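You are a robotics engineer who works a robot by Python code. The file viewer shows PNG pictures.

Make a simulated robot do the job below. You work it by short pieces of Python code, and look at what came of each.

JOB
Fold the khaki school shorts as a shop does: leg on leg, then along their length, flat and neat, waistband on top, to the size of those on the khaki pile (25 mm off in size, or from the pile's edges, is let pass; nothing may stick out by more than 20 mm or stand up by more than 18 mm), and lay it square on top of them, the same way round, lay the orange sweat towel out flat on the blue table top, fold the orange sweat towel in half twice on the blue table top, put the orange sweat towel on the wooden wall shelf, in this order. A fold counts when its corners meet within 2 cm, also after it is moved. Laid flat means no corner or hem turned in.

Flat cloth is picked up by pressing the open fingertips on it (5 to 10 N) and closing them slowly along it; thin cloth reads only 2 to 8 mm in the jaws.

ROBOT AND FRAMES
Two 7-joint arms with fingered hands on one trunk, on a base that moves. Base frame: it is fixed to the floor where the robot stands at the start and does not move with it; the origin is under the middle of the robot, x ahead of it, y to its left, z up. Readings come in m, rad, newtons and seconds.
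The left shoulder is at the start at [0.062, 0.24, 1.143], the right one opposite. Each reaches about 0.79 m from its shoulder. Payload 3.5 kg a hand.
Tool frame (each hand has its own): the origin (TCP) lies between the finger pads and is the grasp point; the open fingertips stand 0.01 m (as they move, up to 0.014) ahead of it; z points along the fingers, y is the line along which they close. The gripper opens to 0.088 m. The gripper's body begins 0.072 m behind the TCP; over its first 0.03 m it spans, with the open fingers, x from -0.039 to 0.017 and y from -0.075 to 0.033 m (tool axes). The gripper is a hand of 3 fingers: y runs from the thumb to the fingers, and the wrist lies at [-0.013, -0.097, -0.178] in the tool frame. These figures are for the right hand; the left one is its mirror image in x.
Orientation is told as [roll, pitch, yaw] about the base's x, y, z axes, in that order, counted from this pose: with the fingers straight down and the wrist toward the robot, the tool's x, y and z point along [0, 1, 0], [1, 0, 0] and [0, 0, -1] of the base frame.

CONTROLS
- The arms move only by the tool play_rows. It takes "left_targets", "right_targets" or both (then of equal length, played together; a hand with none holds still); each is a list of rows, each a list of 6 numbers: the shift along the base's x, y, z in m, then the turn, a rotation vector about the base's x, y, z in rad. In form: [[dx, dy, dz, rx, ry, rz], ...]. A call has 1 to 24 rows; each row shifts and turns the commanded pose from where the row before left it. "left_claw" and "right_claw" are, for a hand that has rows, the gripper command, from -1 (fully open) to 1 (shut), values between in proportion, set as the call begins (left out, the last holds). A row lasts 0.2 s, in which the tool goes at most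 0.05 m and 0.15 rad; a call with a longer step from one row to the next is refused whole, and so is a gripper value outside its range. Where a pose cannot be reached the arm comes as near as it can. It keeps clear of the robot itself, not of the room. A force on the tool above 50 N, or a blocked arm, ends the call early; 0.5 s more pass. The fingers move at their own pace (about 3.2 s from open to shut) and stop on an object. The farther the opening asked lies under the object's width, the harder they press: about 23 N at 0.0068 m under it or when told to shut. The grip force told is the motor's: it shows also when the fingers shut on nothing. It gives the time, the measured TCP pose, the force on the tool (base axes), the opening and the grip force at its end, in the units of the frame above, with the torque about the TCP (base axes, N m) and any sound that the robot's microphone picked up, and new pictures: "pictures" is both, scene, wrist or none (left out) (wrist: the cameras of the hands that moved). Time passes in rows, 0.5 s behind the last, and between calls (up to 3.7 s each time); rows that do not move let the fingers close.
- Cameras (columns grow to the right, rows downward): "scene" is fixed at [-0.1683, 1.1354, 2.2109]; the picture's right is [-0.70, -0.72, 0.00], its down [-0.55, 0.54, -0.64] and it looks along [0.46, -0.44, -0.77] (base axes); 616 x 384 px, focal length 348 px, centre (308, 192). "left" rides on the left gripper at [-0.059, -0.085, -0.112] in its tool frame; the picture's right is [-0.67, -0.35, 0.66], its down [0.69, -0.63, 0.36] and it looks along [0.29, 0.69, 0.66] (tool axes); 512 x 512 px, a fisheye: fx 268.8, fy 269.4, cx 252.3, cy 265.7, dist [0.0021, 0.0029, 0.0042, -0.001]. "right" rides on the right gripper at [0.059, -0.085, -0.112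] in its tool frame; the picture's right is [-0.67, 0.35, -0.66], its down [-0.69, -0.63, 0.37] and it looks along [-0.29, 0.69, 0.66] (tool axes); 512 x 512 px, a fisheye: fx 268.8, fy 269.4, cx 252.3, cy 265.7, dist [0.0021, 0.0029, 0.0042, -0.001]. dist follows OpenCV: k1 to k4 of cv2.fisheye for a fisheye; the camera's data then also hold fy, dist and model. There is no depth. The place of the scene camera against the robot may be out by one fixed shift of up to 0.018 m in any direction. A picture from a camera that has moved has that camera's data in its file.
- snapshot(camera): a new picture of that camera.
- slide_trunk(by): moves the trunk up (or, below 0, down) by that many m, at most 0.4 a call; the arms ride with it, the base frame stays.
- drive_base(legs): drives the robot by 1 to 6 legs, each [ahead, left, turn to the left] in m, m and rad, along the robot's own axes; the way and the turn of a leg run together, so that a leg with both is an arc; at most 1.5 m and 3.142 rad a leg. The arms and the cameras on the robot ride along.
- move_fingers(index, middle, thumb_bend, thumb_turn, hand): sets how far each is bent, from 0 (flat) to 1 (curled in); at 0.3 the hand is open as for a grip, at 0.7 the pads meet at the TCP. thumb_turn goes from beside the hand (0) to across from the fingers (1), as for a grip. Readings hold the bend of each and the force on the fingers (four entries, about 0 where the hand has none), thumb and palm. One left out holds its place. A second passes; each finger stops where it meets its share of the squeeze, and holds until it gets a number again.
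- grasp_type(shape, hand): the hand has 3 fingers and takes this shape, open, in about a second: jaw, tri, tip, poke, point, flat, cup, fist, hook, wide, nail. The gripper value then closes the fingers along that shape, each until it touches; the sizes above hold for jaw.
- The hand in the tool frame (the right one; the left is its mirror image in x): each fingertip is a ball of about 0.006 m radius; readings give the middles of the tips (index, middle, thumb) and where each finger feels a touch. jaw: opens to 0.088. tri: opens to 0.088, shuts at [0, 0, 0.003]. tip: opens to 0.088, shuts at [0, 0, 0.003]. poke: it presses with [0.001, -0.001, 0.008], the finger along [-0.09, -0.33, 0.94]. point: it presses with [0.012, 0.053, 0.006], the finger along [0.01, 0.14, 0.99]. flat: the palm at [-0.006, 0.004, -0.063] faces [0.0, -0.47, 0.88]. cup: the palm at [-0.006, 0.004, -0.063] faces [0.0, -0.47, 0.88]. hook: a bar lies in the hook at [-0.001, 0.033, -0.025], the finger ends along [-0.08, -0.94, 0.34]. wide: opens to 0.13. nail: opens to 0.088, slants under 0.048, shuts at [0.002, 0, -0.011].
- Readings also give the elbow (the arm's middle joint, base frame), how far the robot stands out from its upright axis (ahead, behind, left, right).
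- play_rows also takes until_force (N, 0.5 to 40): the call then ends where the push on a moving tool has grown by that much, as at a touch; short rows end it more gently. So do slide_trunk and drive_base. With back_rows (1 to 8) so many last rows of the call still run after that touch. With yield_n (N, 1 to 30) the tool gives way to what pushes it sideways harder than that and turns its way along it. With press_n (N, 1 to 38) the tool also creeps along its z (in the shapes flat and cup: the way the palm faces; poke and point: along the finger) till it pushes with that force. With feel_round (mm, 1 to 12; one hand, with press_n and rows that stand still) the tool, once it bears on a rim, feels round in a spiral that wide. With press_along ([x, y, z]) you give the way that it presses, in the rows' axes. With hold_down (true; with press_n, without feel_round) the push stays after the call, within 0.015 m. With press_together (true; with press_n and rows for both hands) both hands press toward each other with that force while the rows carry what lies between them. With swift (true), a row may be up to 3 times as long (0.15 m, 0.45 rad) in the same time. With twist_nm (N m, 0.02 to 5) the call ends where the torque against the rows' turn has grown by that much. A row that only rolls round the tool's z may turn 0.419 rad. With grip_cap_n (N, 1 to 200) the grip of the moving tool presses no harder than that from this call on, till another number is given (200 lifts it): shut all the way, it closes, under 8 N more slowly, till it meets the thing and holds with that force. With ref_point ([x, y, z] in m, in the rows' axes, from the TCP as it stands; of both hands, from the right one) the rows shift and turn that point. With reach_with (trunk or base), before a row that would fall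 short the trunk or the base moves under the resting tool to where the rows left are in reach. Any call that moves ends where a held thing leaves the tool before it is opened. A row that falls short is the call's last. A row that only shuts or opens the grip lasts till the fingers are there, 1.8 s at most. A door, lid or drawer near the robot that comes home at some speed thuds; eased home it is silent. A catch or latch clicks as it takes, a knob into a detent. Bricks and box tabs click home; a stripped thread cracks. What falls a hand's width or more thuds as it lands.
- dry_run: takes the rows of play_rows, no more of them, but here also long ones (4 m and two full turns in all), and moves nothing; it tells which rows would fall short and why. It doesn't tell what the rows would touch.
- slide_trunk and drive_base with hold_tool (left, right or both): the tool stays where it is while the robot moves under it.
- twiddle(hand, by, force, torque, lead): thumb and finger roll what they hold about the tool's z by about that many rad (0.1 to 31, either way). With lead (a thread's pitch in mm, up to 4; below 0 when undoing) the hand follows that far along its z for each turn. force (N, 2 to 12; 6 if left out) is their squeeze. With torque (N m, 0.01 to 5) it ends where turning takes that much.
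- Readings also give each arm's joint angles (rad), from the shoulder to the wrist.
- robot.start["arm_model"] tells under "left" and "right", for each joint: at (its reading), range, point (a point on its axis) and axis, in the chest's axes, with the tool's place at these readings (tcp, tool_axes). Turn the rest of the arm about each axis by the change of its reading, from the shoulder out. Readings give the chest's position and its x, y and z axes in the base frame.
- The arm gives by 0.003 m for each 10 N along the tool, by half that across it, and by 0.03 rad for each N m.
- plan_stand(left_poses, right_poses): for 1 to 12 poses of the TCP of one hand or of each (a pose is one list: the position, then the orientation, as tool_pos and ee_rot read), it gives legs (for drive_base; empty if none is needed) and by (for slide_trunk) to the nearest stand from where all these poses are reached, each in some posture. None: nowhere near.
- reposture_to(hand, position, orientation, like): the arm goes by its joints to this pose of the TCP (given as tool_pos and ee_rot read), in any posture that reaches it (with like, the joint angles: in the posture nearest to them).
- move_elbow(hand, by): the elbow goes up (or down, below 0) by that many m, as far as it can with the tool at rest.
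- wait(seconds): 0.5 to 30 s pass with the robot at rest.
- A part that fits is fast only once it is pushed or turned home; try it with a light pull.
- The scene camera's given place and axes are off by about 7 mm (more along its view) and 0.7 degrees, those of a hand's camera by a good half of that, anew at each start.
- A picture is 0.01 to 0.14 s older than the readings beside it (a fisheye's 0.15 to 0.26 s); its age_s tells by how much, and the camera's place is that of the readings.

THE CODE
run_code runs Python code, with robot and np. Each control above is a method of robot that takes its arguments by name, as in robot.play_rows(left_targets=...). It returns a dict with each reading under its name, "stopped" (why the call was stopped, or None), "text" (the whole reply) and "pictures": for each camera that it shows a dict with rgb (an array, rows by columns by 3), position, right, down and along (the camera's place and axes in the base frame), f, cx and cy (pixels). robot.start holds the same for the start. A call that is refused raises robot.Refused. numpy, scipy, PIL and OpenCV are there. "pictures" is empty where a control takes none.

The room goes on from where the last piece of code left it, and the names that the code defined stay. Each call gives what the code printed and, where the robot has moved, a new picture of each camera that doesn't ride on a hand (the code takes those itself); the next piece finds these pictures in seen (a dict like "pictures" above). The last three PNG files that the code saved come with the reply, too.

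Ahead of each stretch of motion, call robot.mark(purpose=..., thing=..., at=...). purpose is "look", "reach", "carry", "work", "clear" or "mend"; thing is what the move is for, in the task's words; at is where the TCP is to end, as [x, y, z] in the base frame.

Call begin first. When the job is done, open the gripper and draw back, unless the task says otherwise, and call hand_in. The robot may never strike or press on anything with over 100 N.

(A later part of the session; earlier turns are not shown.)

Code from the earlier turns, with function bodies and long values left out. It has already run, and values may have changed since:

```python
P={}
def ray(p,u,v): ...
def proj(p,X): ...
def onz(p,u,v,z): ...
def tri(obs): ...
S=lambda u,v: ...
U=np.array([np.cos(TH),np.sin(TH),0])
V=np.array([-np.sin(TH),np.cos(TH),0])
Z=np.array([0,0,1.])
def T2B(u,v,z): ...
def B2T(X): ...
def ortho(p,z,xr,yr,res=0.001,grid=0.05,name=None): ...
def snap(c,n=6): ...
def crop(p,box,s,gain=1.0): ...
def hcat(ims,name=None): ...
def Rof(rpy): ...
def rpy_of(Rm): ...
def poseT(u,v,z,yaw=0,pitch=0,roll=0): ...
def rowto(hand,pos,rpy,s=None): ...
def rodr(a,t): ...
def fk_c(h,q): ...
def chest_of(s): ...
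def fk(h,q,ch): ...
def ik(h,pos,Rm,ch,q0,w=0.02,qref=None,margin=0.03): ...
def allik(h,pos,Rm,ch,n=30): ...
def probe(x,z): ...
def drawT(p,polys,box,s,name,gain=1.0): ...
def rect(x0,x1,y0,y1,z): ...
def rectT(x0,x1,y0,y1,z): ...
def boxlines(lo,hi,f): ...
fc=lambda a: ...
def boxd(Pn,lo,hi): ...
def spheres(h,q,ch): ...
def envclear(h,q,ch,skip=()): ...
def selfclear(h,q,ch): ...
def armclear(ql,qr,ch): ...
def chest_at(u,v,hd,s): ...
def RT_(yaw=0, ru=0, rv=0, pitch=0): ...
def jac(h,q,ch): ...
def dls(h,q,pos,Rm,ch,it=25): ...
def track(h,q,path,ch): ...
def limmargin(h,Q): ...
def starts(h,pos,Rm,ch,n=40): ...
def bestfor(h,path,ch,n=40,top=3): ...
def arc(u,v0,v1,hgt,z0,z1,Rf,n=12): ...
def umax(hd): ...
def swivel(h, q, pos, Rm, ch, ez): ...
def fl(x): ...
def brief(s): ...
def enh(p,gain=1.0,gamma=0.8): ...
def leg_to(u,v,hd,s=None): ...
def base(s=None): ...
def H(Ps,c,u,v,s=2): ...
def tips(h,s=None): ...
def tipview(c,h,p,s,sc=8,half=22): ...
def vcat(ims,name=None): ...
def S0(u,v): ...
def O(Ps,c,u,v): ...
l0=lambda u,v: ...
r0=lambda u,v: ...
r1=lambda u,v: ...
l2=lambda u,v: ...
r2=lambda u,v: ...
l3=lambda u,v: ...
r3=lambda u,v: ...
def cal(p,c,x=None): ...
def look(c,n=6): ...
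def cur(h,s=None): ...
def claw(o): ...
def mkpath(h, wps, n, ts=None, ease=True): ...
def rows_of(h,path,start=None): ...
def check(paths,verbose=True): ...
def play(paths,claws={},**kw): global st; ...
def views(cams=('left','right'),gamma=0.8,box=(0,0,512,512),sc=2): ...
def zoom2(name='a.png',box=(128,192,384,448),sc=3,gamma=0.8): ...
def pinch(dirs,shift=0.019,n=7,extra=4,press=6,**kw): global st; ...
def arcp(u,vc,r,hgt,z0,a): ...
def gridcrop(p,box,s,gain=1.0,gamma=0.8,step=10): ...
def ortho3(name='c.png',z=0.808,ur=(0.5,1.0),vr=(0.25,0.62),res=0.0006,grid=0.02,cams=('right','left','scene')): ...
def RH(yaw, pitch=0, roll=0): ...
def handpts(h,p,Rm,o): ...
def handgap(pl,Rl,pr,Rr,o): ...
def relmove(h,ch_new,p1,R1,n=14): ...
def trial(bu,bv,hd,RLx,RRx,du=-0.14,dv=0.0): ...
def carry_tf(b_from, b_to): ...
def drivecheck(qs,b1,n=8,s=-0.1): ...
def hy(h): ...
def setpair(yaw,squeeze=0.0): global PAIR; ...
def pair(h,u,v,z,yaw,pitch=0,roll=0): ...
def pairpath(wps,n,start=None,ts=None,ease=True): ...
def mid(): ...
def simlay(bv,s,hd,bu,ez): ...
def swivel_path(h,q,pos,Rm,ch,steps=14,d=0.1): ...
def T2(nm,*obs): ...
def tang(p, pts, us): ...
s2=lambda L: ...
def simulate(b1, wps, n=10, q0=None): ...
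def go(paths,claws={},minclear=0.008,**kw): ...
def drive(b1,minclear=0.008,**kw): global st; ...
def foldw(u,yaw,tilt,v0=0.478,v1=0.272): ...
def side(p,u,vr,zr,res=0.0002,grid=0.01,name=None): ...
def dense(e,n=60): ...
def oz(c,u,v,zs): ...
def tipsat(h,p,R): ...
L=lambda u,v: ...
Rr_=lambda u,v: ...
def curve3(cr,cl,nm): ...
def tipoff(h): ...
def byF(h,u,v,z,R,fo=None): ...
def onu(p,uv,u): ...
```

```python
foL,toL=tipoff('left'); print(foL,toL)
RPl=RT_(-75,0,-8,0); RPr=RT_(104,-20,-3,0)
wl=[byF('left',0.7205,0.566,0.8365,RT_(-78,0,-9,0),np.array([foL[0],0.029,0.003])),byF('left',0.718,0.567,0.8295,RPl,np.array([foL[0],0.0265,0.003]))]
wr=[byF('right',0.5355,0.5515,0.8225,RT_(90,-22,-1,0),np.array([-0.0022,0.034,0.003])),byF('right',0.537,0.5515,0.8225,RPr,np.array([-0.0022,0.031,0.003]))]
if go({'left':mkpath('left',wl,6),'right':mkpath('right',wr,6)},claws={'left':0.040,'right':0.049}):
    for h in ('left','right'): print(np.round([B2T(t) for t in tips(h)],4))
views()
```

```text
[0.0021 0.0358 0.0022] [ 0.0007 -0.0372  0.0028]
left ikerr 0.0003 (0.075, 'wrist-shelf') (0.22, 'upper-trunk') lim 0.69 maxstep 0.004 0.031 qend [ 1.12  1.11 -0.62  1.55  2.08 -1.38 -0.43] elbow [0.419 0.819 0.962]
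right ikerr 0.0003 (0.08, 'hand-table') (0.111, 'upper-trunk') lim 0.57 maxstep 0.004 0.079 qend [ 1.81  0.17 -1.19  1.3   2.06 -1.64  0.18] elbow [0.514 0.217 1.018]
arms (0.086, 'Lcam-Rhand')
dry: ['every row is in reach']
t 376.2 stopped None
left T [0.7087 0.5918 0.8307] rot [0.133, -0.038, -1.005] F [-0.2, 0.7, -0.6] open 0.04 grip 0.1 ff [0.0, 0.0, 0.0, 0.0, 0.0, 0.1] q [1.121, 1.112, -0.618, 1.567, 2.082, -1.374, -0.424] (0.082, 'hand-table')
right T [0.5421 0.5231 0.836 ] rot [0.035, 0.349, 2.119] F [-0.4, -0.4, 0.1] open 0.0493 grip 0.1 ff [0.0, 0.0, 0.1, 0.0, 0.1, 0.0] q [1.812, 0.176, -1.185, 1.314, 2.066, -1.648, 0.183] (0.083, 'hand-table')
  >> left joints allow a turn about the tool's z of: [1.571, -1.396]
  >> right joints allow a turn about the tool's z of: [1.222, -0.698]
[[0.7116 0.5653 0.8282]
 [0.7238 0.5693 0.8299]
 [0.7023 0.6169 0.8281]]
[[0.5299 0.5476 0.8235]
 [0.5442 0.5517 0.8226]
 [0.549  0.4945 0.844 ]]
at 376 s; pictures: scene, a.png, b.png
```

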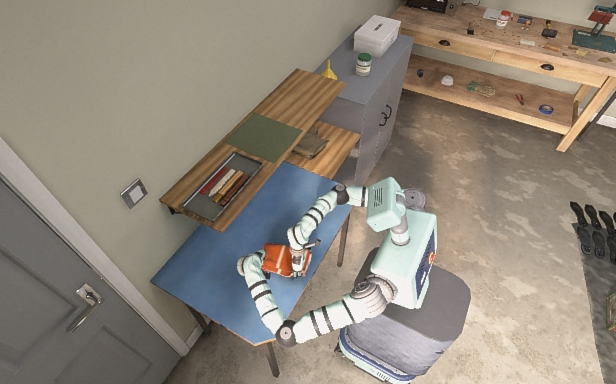

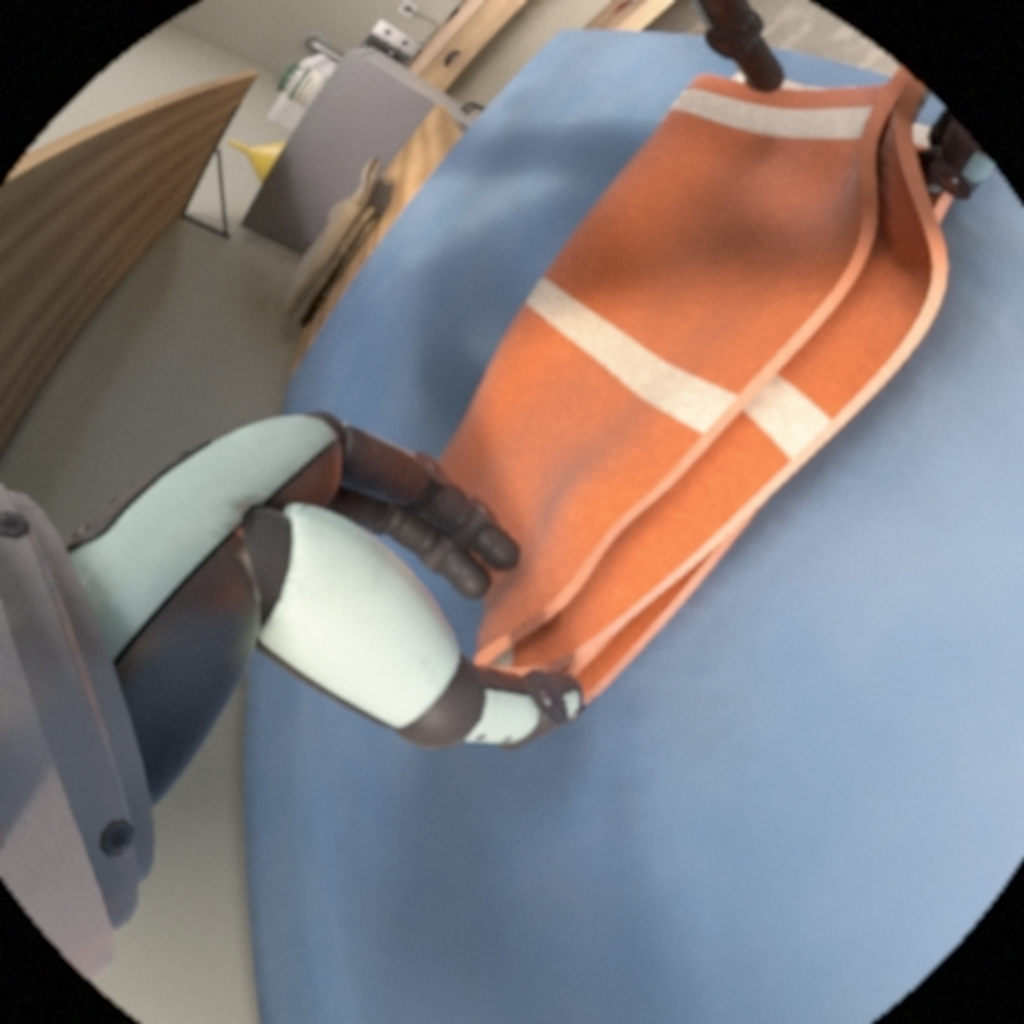

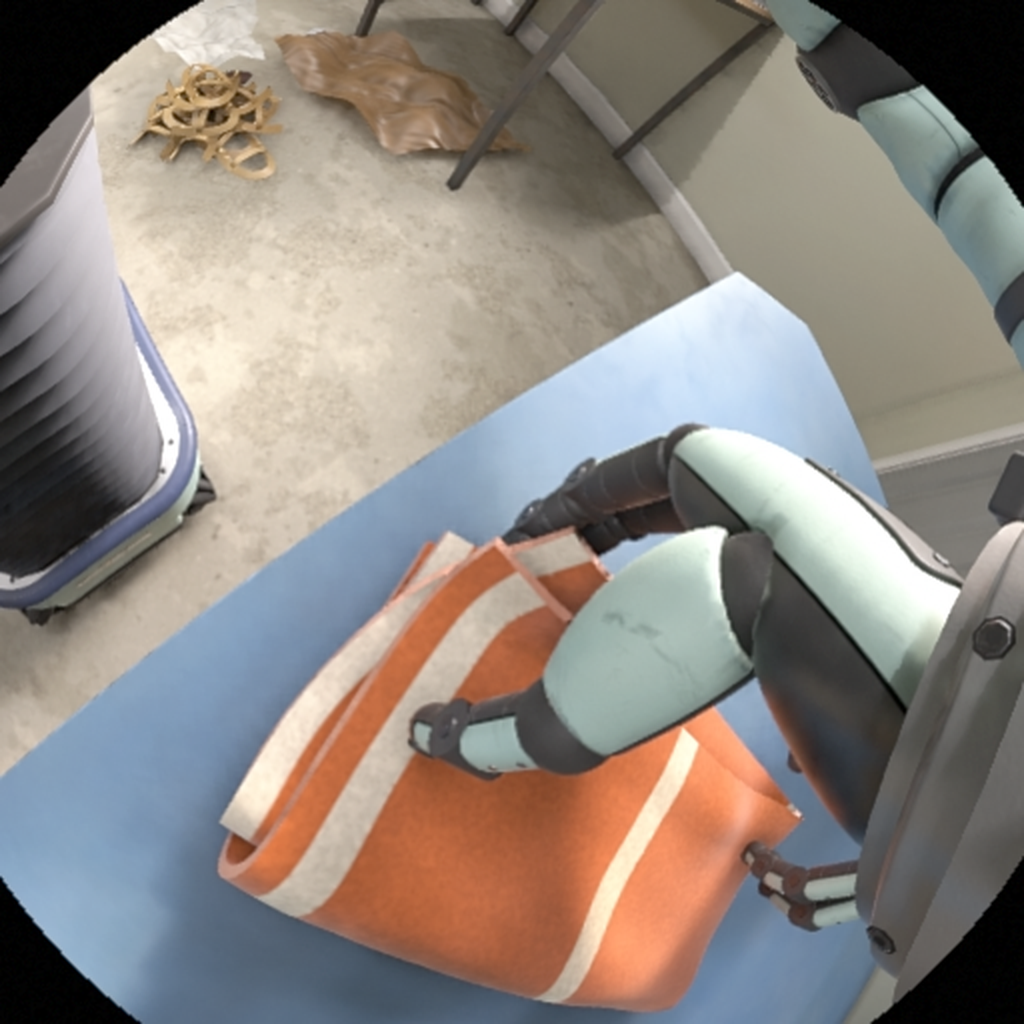

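```python
P['left']=look('left',10); P['right']=look('right',10)
hcat([gridcrop(P['left'],(225,265,335,365),7),gridcrop(P['right'],(355,365,415,440),9)],'a.png')
T2('crease end',L(238,331),Rr_(401,409))
T2('L4 mid stripe a',H(P,'left',737,397),H(P,'right',682,728)); T2('L4 mid stripe b',H(P,'left',703,434),H(P,'right',698,742))
for uv in [(275,305),(258,319)]: oz('left',*uv,[0.824,0.828,0.832])
for uv in [(300,318),(287,331)]: oz('left',*uv,[0.816,0.82,0.824])
```

```text
crease end [0.724 0.597 0.835] [0.0003 0.0003]
L4 mid stripe a [0.628 0.57  0.823] [0.0003 0.0003]
L4 mid stripe b [0.64  0.573 0.824] [0.0008 0.0008]
left (275, 305) [(np.float64(0.7021), np.float64(0.5886), np.float64(0.824)), (np.float64(0.6989), np.float64(0.5913), np.float64(0.828)), (np.float64(0.6956), np.float64(0.594), np.float64(0.832))]
left (258, 319) [(np.float64(0.7172), np.float64(0.5902), np.float64(0.824)), (np.float64(0.7134), np.float64(0.5928), np.float64(0.828)), (np.float64(0.7095), np.float64(0.5955), np.float64(0.832))]
left (300, 318) [(np.float64(0.6936), np.float64(0.5997), np.float64(0.816)), (np.float64(0.6909), np.float64(0.6018), np.float64(0.82)), (np.float64(0.6882), np.float64(0.6039), np.float64(0.824))]
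left (287, 331) [(np.float64(0.7045), np.float64(0.6026), np.float64(0.816)), (np.float64(0.7014), np.float64(0.6046), np.float64(0.82)), (np.float64(0.6983), np.float64(0.6066), np.float64(0.824))]
at 376 s; pictures: a.png
```

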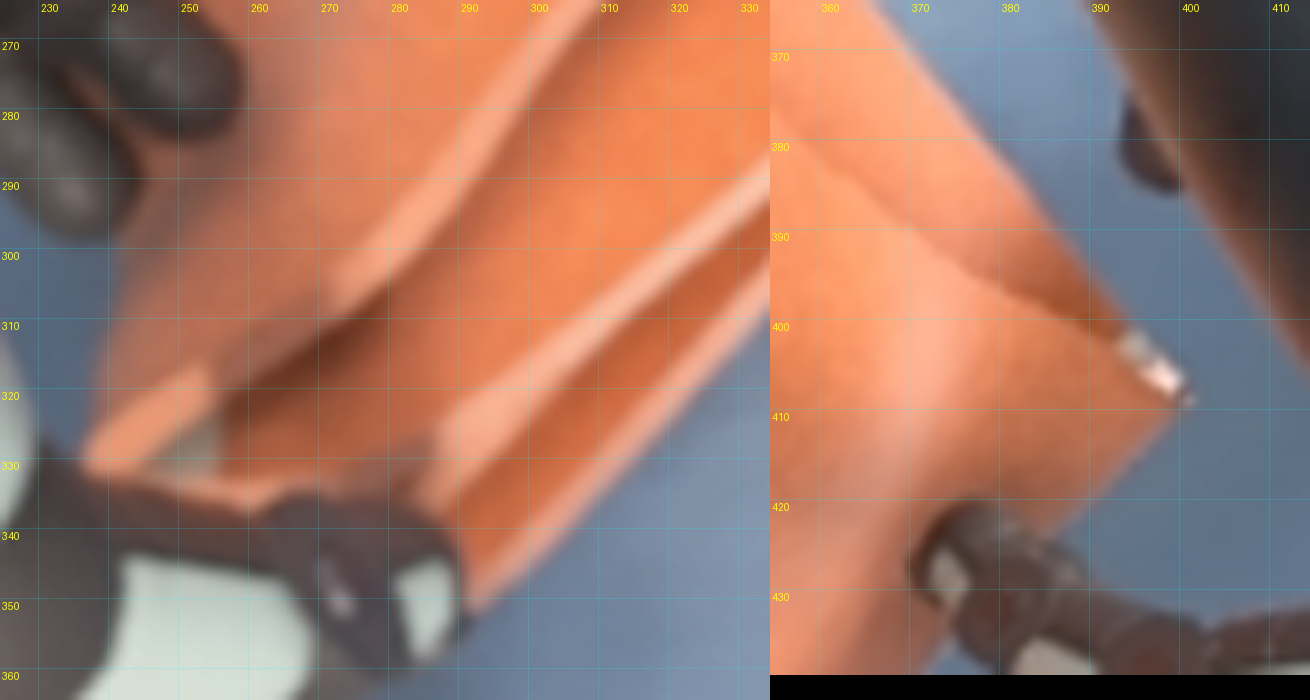

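```python
pl,Rl=cur('left'); yl=Rl[:,1]
n=10
Rl2=RT_(-75,-1.5,-8,0)
pathL=mkpath('left',[(pl+0.005*U+0.002*V-0.0005*Z,Rl2),(pl+0.005*U+0.002*V+0.0065*yl-0.0005*Z,Rl2)],n,ts=[0.25,1],ease=False)
pathR=[]
for i in range(n):
    op=max(0.049-0.0055*(i+1-0.5),0.005); s=min((i+1)/5,1); s2=(i+1)/n
    R=RT_(104,-20+12*s,-3,0)
    pathR.append(byF('right',0.537+0.001*s2,0.5497-0.004*s2,0.8232+0.001*s2,R,np.array([-0.0022,op/2+0.0062,0.003])))
robot.mark(purpose='reach',thing='orange sweat towel: both top layers at the near corner and at the far crease end',at=fl(pathR[-1][0]))
if go({'left':pathL,'right':pathR},claws={'left':0.0,'right':0.0},grip_cap_n=10):
    for h in ('left','right'): print(np.round([B2T(t) for t in tips(h)],4))
views()
```

```text
left ikerr 0.0002 (0.078, 'hand-table') (0.221, 'upper-trunk') lim 0.75 maxstep 0.003 0.010 qend [ 1.13  1.08 -0.61  1.52  2.1  -1.38 -0.46] elbow [0.423 0.814 0.959]
right ikerr 0.0004 (0.076, 'hand-table') (0.115, 'upper-trunk') lim 0.59 maxstep 0.003 0.042 qend [ 1.68  0.22 -1.11  1.43  1.9  -1.47  0.09] elbow [0.516 0.191 0.984]
arms (0.092, 'Lcam-Rfing')
dry: ['every row is in reach']
t 378.7 stopped None
left T [0.7157 0.5875 0.8314] rot [0.134, -0.054, -1.012] F [-0.2, 2.5, 0.8] open 0.0 grip 10.0 ff [0.1, 0.0, 0.0, 0.1, 0.0, 0.0] q [1.133, 1.087, -0.616, 1.532, 2.089, -1.377, -0.445] (0.083, 'hand-table')
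right T [0.5375 0.5375 0.8288] rot [-0.019, 0.154, 2.114] F [1.8, 0.1, 0.3] open 0.0 grip 9.5 ff [0.0, 0.0, 0.0, 0.0, 0.0, 0.0] q [1.686, 0.223, -1.115, 1.44, 1.899, -1.471, 0.11] (0.079, 'hand-table')
  >> left joints allow a turn about the tool's z of: [1.571, -1.571]
  >> right joints allow a turn about the tool's z of: [1.745, -0.873]
[[0.7127 0.585  0.8281]
 [0.7237 0.5915 0.8287]
 [0.7156 0.5933 0.8279]]
[[0.5314 0.5395 0.8235]
 [0.5451 0.5439 0.8244]
 [0.5411 0.5265 0.827 ]]
at 379 s; pictures: scene, a.png, b.png
```

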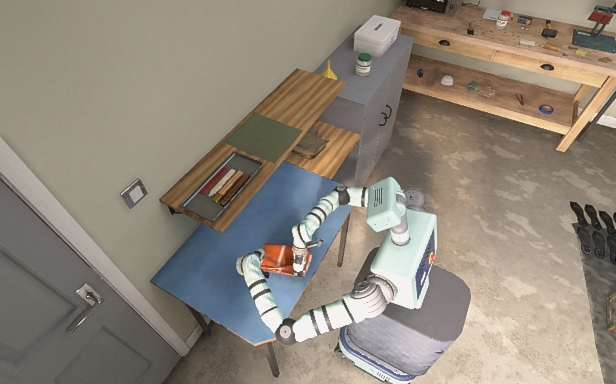

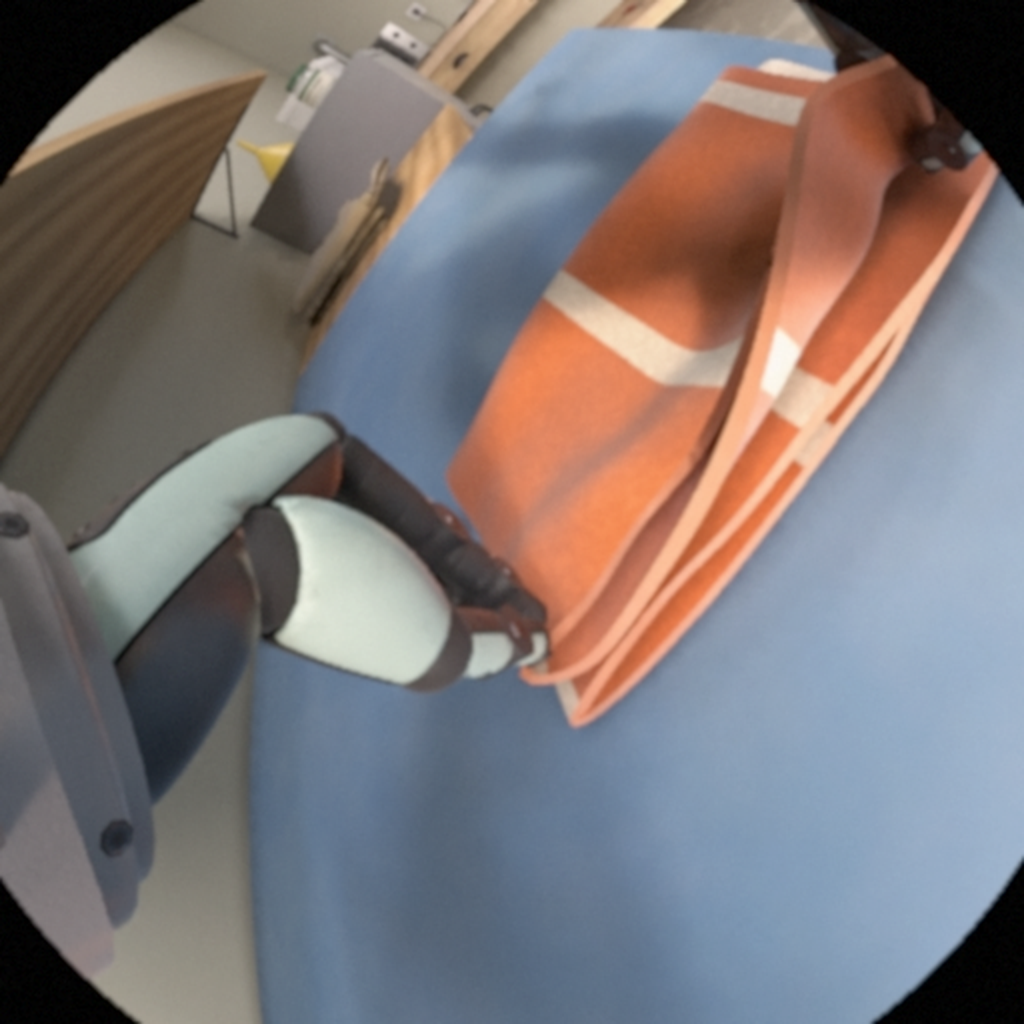

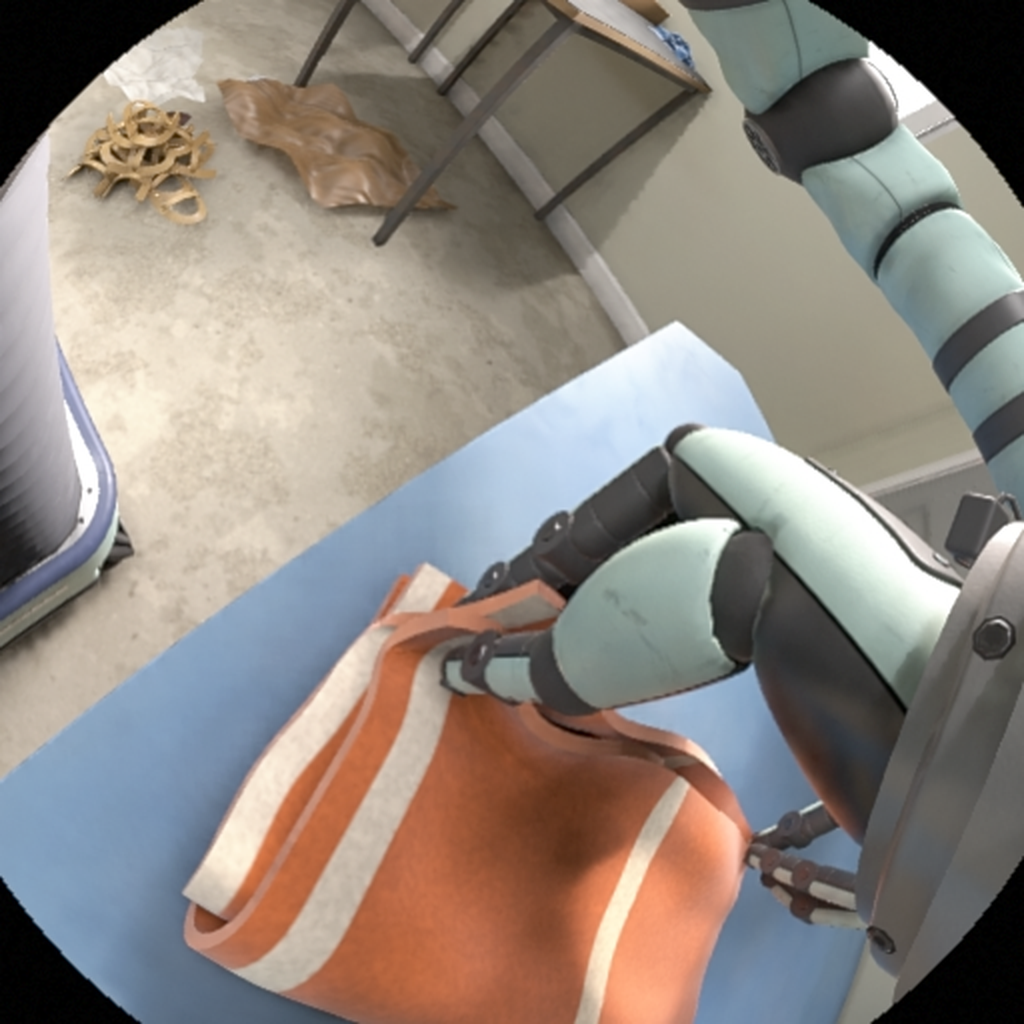

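```python
P['left']=look('left',10); P['right']=look('right',10)
hcat([gridcrop(P['left'],(240,280,330,370),8),gridcrop(P['right'],(345,380,425,460),9)],'a.png')
gridcrop(P['right'],(175,265,315,385),7).save('b.png')
oz('right',213,282,[0.808,0.811]); oz('right',203,288,[0.803,0.805]); oz('left',290,361,[0.806,0.81])
```

```text
right (213, 282) [(np.float64(0.5157), np.float64(0.5465), np.float64(0.808)), (np.float64(0.5153), np.float64(0.5447), np.float64(0.811))]
right (203, 288) [(np.float64(0.5156), np.float64(0.5412), np.float64(0.803)), (np.float64(0.5153), np.float64(0.5401), np.float64(0.805))]
left (290, 361) [(np.float64(0.7217), np.float64(0.6113), np.float64(0.806)), (np.float64(0.7185), np.float64(0.6128), np.float64(0.81))]
at 379 s; pictures: a.png, b.png
```

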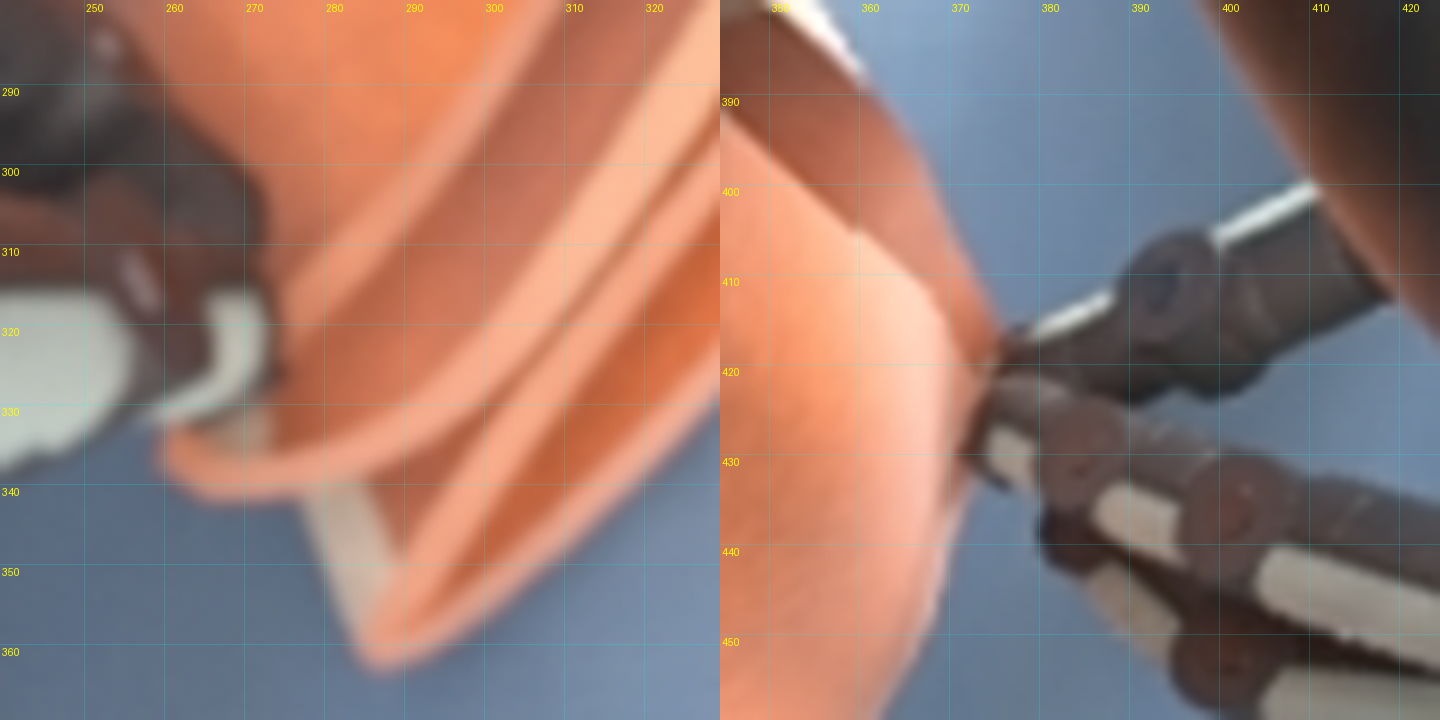

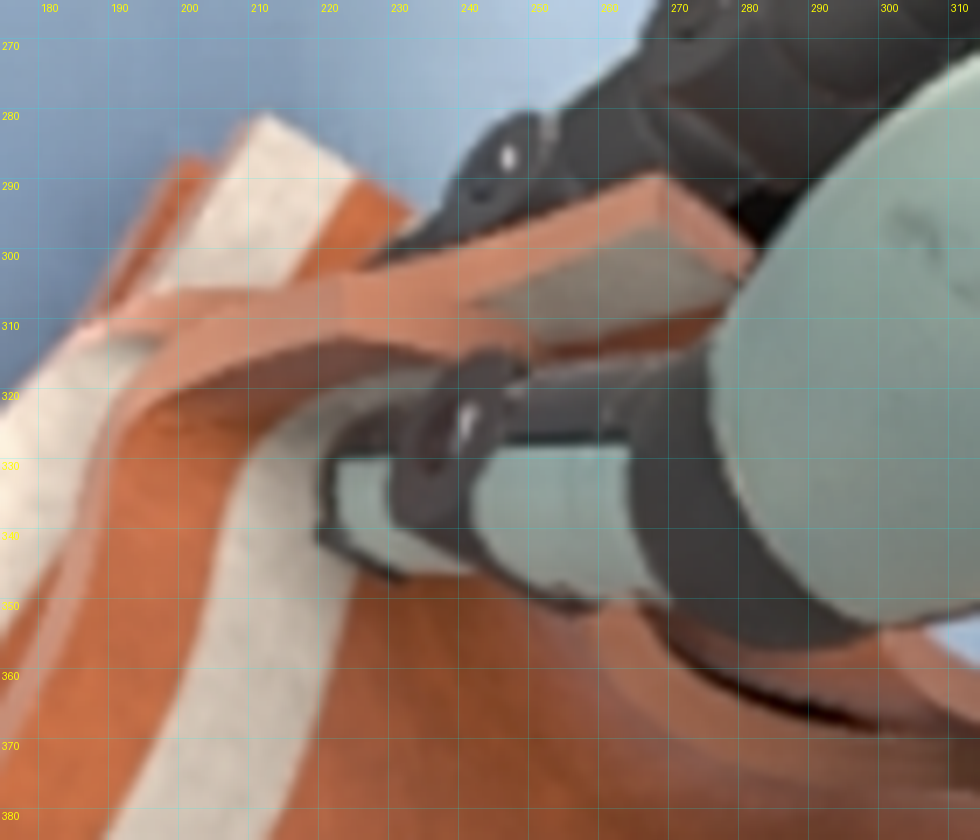

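```python
pl,Rl=cur('left')
RPl2=RT_(-78,-7,-6,0); fl40=np.array([0.0021,0.0265,0.003])
wl=[(pl+0.008*Z,Rl),byF('left',0.7225,0.569,0.837,RT_(-77,-5,-7,0),fl40),byF('left',0.7215,0.568,0.8305,RPl2,fl40)]
robot.mark(purpose='mend',thing='orange sweat towel: far crease end, grip anew',at=fl(wl[-1][0]))
if go({'left':mkpath('left',wl,10,ts=[0.25,0.8,1],ease=False)},claws={'left':0.040}):
    print(np.round([B2T(t) for t in tips('left')],4))
P['left']=look('left',10); P['right']=look('right',10)
hcat([gridcrop(P['left'],(215,265,335,385),7),gridcrop(P['right'],(345,380,425,460),9)],'a.png')
```

```text
left ikerr 0.0002 (0.078, 'hand-table') (0.219, 'upper-trunk') lim 0.61 maxstep 0.005 0.021 qend [ 1.1   1.06 -0.57  1.42  2.25 -1.44 -0.58] elbow [0.423 0.812 0.952]
arms (0.094, 'Lcam-Rfing')
dry: ['every row is in reach']
t 381.3 stopped None
left T [0.7138 0.5926 0.8289] rot [0.075, -0.15, -1.07] F [-1.3, 0.2, 1.0] open 0.0391 grip 0.0 ff [0.0, 0.1, 0.0, 0.0, 0.0, 0.0] q [1.1, 1.063, -0.565, 1.435, 2.251, -1.435, -0.578] (0.08, 'hand-table')
right T [0.5376 0.5374 0.8288] rot [-0.019, 0.154, 2.112] F [2.0, 0.3, 0.2] open 0.0 grip 10.1 ff [0.0, 0.0, 0.1, 0.0, 0.0, 0.0] q [1.686, 0.223, -1.115, 1.44, 1.899, -1.471, 0.11] (0.079, 'hand-table')
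  >> left joints allow a turn about the tool's z of: [1.222, -2.443]
[[0.714  0.5651 0.8294]
 [0.7277 0.568  0.8306]
 [0.7093 0.6184 0.8228]]
at 381 s; pictures: scene, a.png
```

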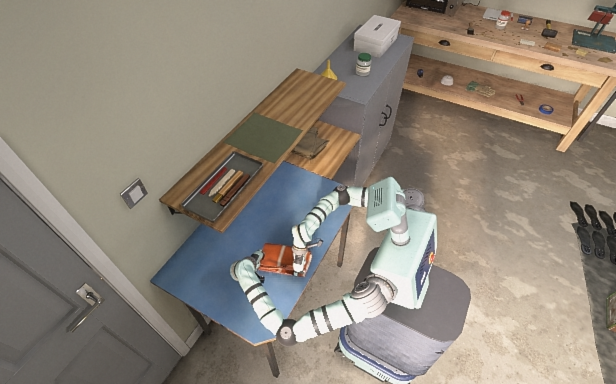

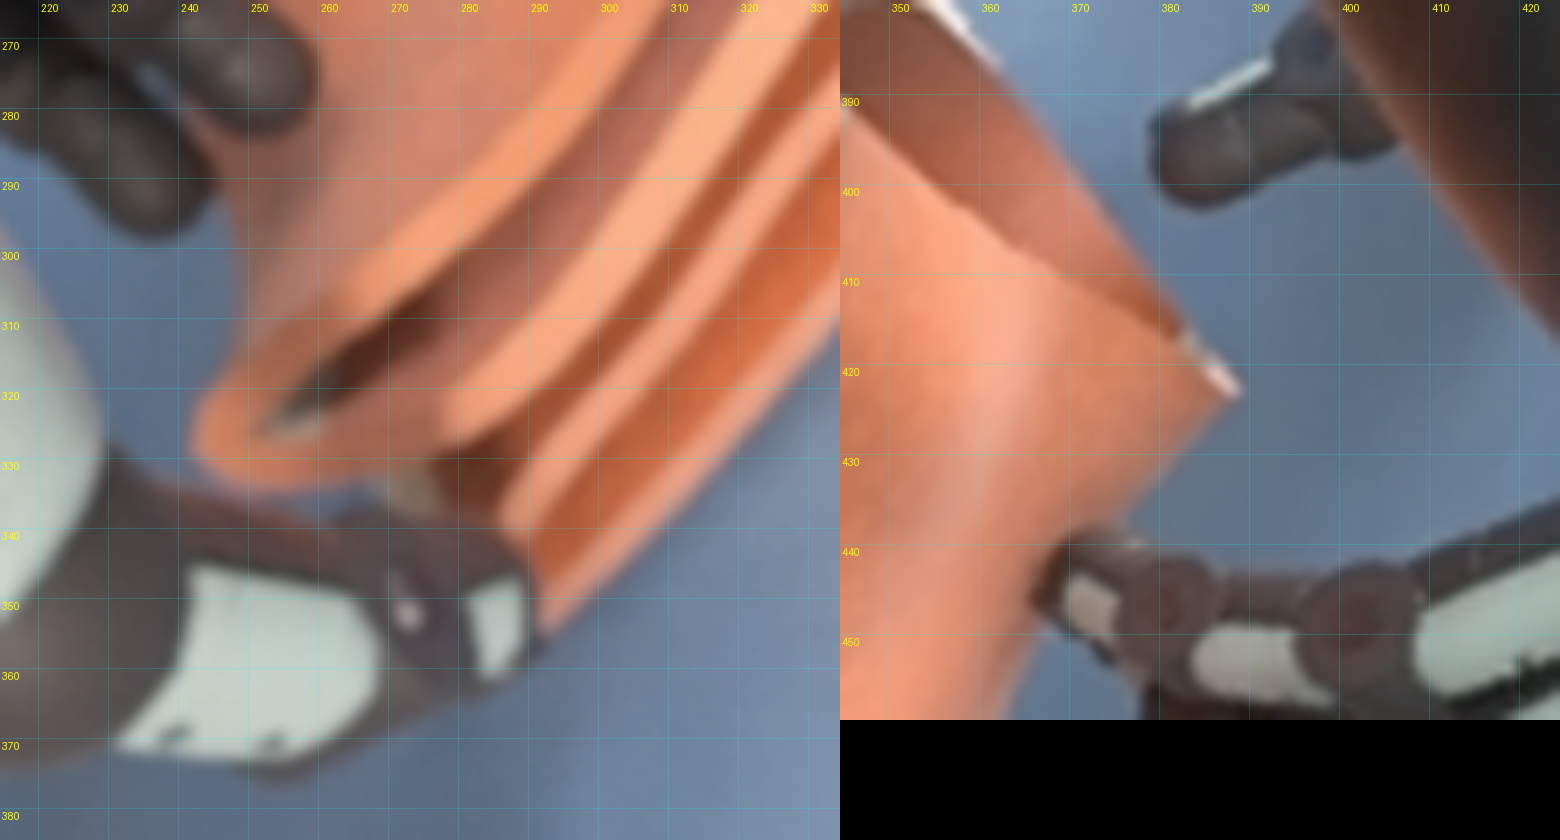

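```python
T2('crease end',L(244,327),Rr_(388,423)); oz('left',280,323,[0.824,0.83]); oz('left',290,335,[0.812,0.818])
n=9; pathL=[]
for i in range(n):
    op=max(0.039-0.0055*(i+0.5),0.004); s=min((i+1)/6,1)
    pathL.append(byF('left',0.7208-0.0045*s,0.5666+0.004*s,0.8300-0.0025*s,RT_(-78,-7+2*s,-6,0),np.array([0.0021,op/2+0.0062,0.003])))
if go({'left':pathL},claws={'left':0.0},grip_cap_n=10):
    print(np.round([B2T(t) for t in tips('left')],4))
P['left']=look('left',10); P['right']=look('right',10)
hcat([gridcrop(P['left'],(215,265,335,385),7),gridcrop(P['right'],(345,380,425,460),9)],'a.png')
```

```text
crease end [0.724 0.597 0.832] [0. 0.]
left (280, 323) [(np.float64(0.705), np.float64(0.6029), np.float64(0.824)), (np.float64(0.7003), np.float64(0.6076), np.float64(0.83))]
left (290, 335) [(np.float64(0.7092), np.float64(0.6047), np.float64(0.812)), (np.float64(0.7048), np.float64(0.6087), np.float64(0.818))]
left ikerr 0.0001 (0.077, 'hand-table') (0.218, 'upper-trunk') lim 0.62 maxstep 0.002 0.016 qend [ 1.13  1.05 -0.6   1.47  2.19 -1.42 -0.52] elbow [0.428 0.807 0.953]
arms (0.096, 'Lcam-Rfing')
dry: ['every row is in reach']
t 383.5 stopped None
left T [0.7124 0.5792 0.8297] rot [0.085, -0.108, -1.07] F [0.1, 0.3, -2.4] open 0.0 grip 10.0 ff [0.0, 0.0, 0.0, 0.0, 0.0, 0.1] q [1.131, 1.054, -0.6, 1.473, 2.194, -1.426, -0.515] (0.081, 'hand-table')
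right T [0.5375 0.5375 0.8288] rot [-0.019, 0.154, 2.112] F [2.0, 0.3, 0.3] open 0.0 grip 10.0 ff [0.0, 0.0, 0.1, 0.0, 0.1, 0.1] q [1.686, 0.222, -1.115, 1.44, 1.899, -1.471, 0.11] (0.079, 'hand-table')
  >> left_mean force: [0.21, 0.36, -2.23]
  >> right_mean force: [2.04, 0.35, 0.29]
  >> left joints allow a turn about the tool's z of: [1.222, -1.745]
[[0.71   0.5759 0.8256]
 [0.722  0.5783 0.8269]
 [0.7115 0.5912 0.8252]]
at 384 s; pictures: scene, a.png
```

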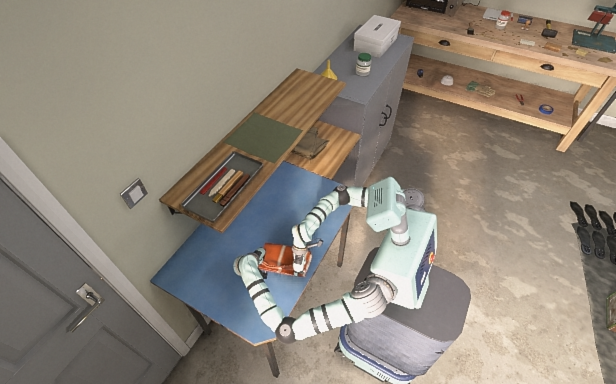

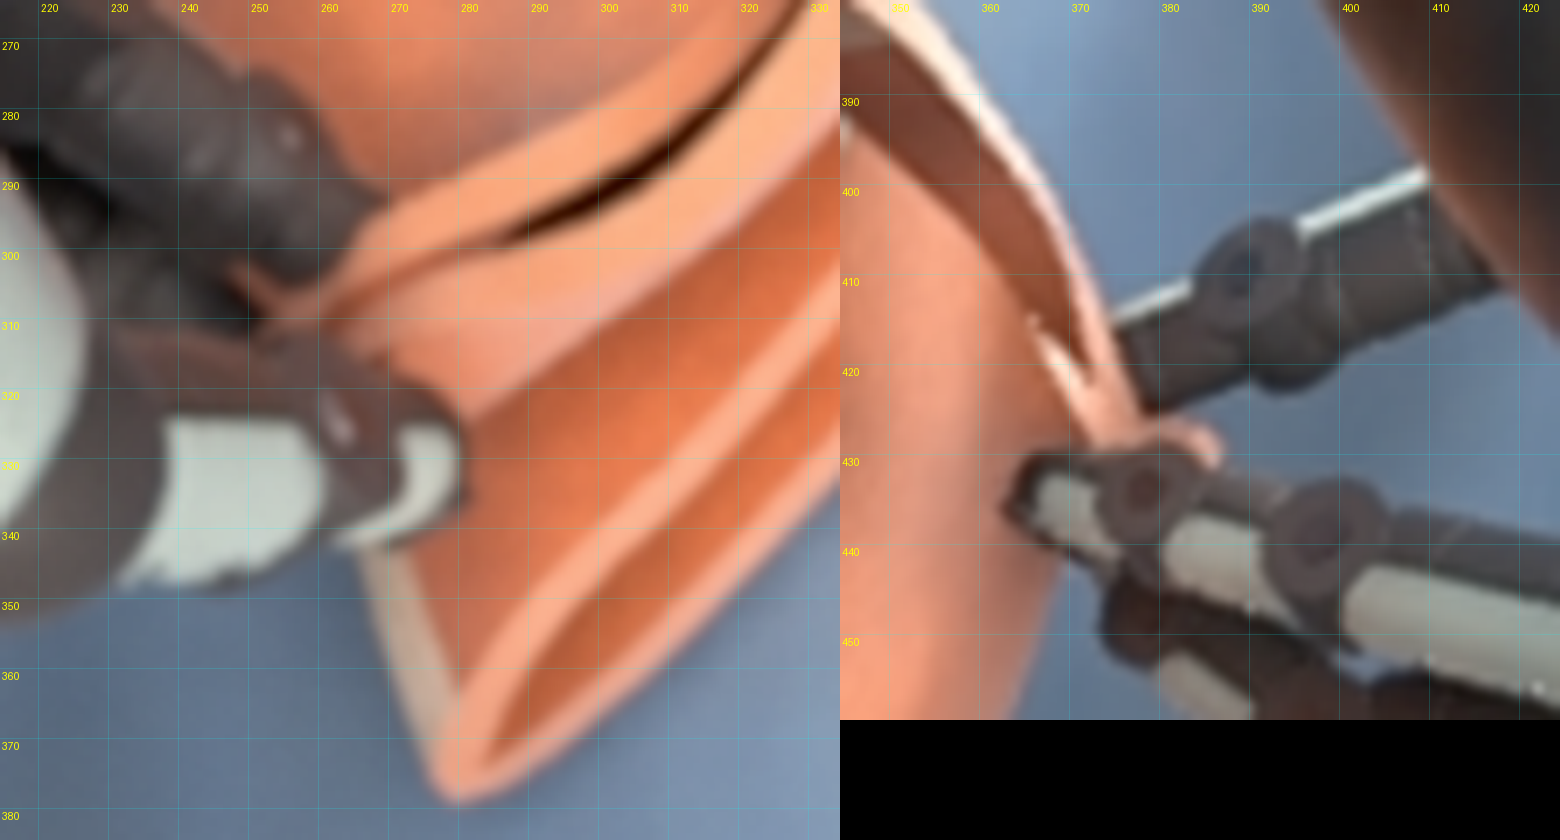

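```python
EE=-0.29*U+0.957*V
gl0,Rl0=cur('left'); gr0,Rr0=cur('right')
def wp(g,s,z,R): 
    p=g+s*EE; p=p.copy(); p[2]=z; return (p,R)
RLp=lambda ru:RT_(-75,ru,-6,0); RRp=lambda ru:RT_(104,ru,-3,0)
wl=[wp(gl0,-0.012,0.860,RLp(-8)),wp(gl0,-0.055,0.887,RLp(-8)),wp(gl0,-0.105,0.888,RLp(-8))]
wr=[wp(gr0,-0.014,0.860,RRp(-12)),wp(gr0,-0.064,0.890,RRp(-14)),wp(gr0,-0.122,0.890,RRp(-14))]
robot.mark(purpose='mend',thing='orange sweat towel: lift the top half to lay fold 2 again',at=fl(wr[-1][0]))
go({'left':mkpath('left',wl,14),'right':mkpath('right',wr,14)})
views()
```

```text
left ikerr 0.0004 (0.03, 'wrist-shelf') (0.198, 'upper-trunk') lim 0.65 maxstep 0.015 0.020 qend [ 1.37  0.88 -0.69  1.39  2.1  -1.39 -0.3 ] elbow [0.48  0.75  0.976]
right ikerr 0.0003 (0.082, 'hand-table') (0.121, 'upper-trunk') lim 0.62 maxstep 0.016 0.018 qend [ 1.74  0.54 -1.06  1.61  2.19 -1.69  0.12] elbow [0.527 0.103 1.031]
arms (0.092, 'Lcam-Rfing')
dry: ['every row is in reach']
t 386.7 stopped None
left T [0.7428 0.4783 0.8884] rot [0.068, -0.152, -1.014] F [0.3, 0.9, 1.8] open 0.0 grip 9.9 ff [0.1, 0.1, 0.0, 0.0, 0.0, 0.0] q [1.375, 0.881, -0.693, 1.4, 2.089, -1.396, -0.272] (0.029, 'wrist-shelf')
right T [0.5731 0.4208 0.8899] rot [0.012, 0.243, 2.115] F [0.9, 1.3, 0.9] open 0.0 grip 10.4 ff [0.1, 0.1, 0.0, 0.0, 0.0, 0.0] q [1.74, 0.548, -1.061, 1.618, 2.194, -1.681, 0.124] (0.124, 'wrist-shelf')
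  >> left joints allow a turn about the tool's z of: [1.222, -1.92]
  >> right joints allow a turn about the tool's z of: [2.269, -0.873]
at 387 s; pictures: scene, a.png, b.png
```

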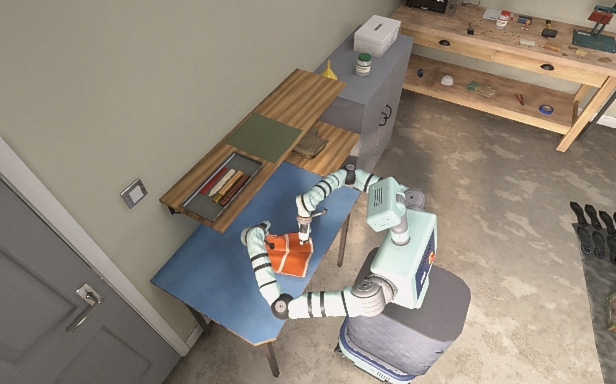

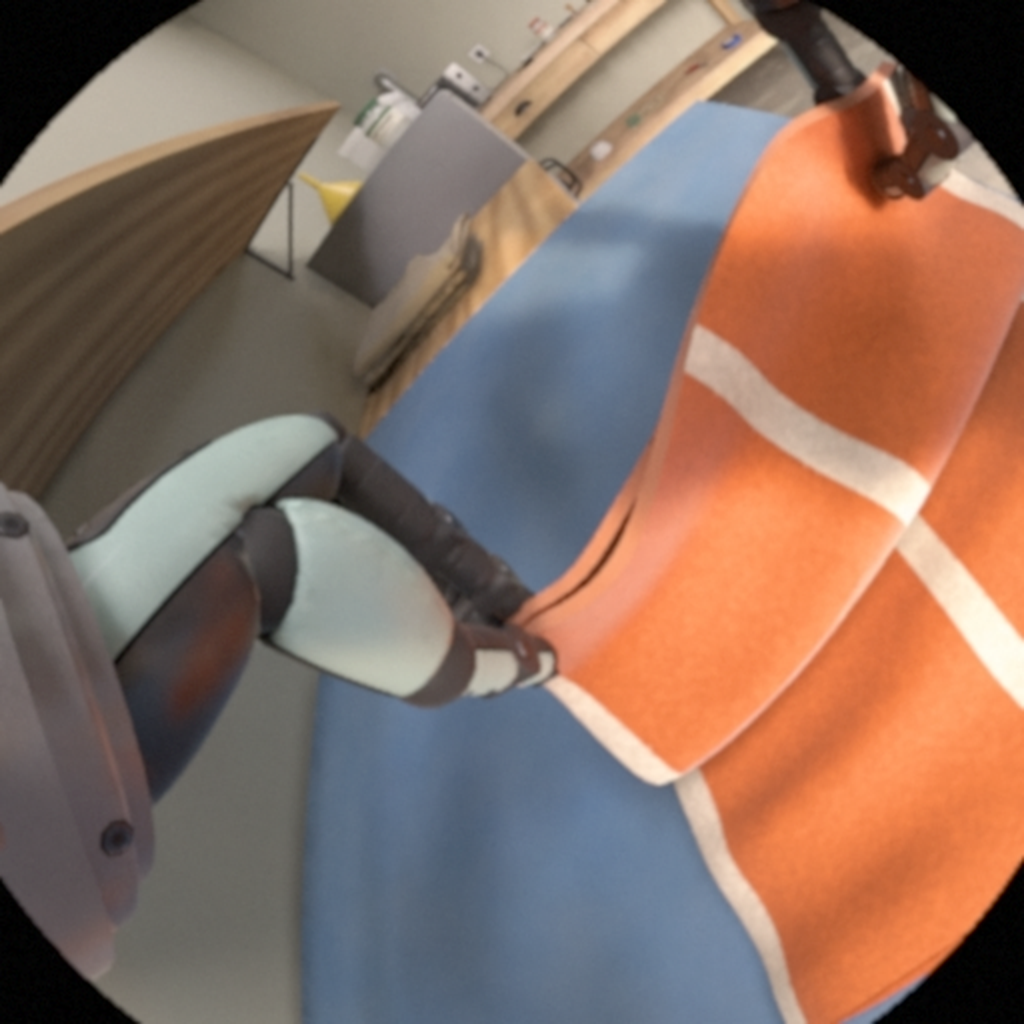

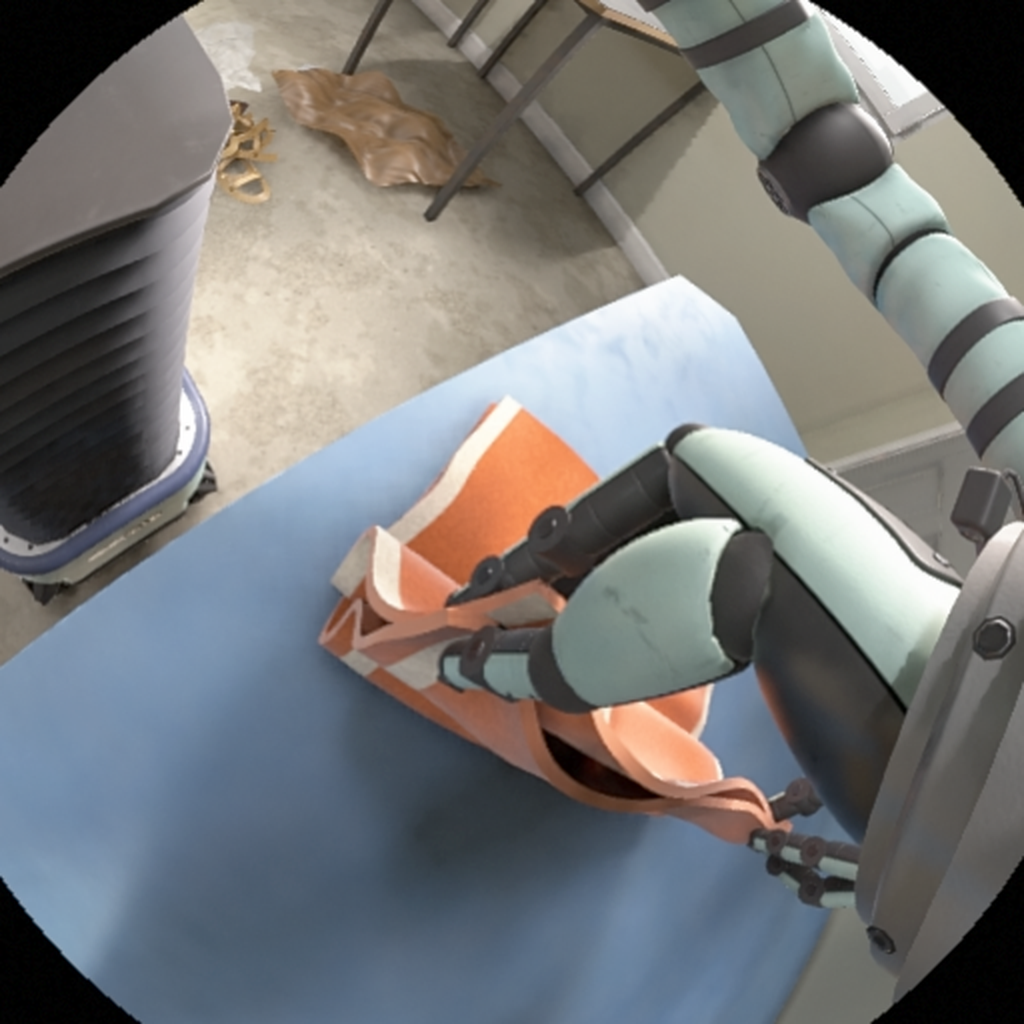

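```python
RLq=lambda ru,rv=-14:RT_(-75,ru,rv,0)
wl=[wp(gl0,-0.135,0.888,RLq(-3,-11)),wp(gl0,-0.170,0.872,RLq(4)),wp(gl0,-0.192,0.848,RLq(8))]
wr=[wp(gr0,-0.152,0.893,RRp(-6)),wp(gr0,-0.190,0.875,RRp(3)),wp(gr0,-0.216,0.848,RRp(10))]
robot.mark(purpose='mend',thing='orange sweat towel: open the old crease of fold 2',at=fl(wr[-1][0]))
go({'left':mkpath('left',wl,11),'right':mkpath('right',wr,11)})
views()
```

```text
left ikerr 0.0004 (0.03, 'wrist-shelf') (0.171, 'upper-trunk') lim 0.80 maxstep 0.012 0.040 qend [ 1.52  0.64 -0.91  1.31  1.67 -1.34 -0.1 ] elbow [0.514 0.671 0.982]
right ikerr 0.0002 (0.072, 'fore-table') (0.155, 'upper-trunk') lim 0.68 maxstep 0.014 0.049 qend [ 1.24  0.8  -0.73  1.78  2.16 -1.45 -0.38] elbow [ 0.469 -0.017  0.933]
arms (0.081, 'Lcam-Rfing')
dry: ['every row is in reach']
t 390.2 stopped None
left T [0.7678 0.396  0.8481] rot [0.269, 0.065, -0.986] F [-0.6, 0.1, 2.1] open 0.0 grip 9.5 ff [0.0, 0.0, 0.0, 0.1, 0.0, 0.0] q [1.524, 0.644, -0.901, 1.316, 1.676, -1.346, -0.103] (0.045, 'wrist-shelf')
right T [0.5999 0.3306 0.8479] rot [-0.093, -0.154, 2.122] F [-0.6, 0.6, 1.3] open 0.0 grip 9.8 ff [0.0, 0.1, 0.0, 0.0, 0.0, 0.0] q [1.25, 0.815, -0.74, 1.796, 2.154, -1.442, -0.37] (0.075, 'fore-table')
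  >> left joints allow a turn about the tool's z of: [0.873, -1.745]
  >> right joints allow a turn about the tool's z of: [2.269, -1.222]
at 390 s; pictures: scene, a.png, b.png
```

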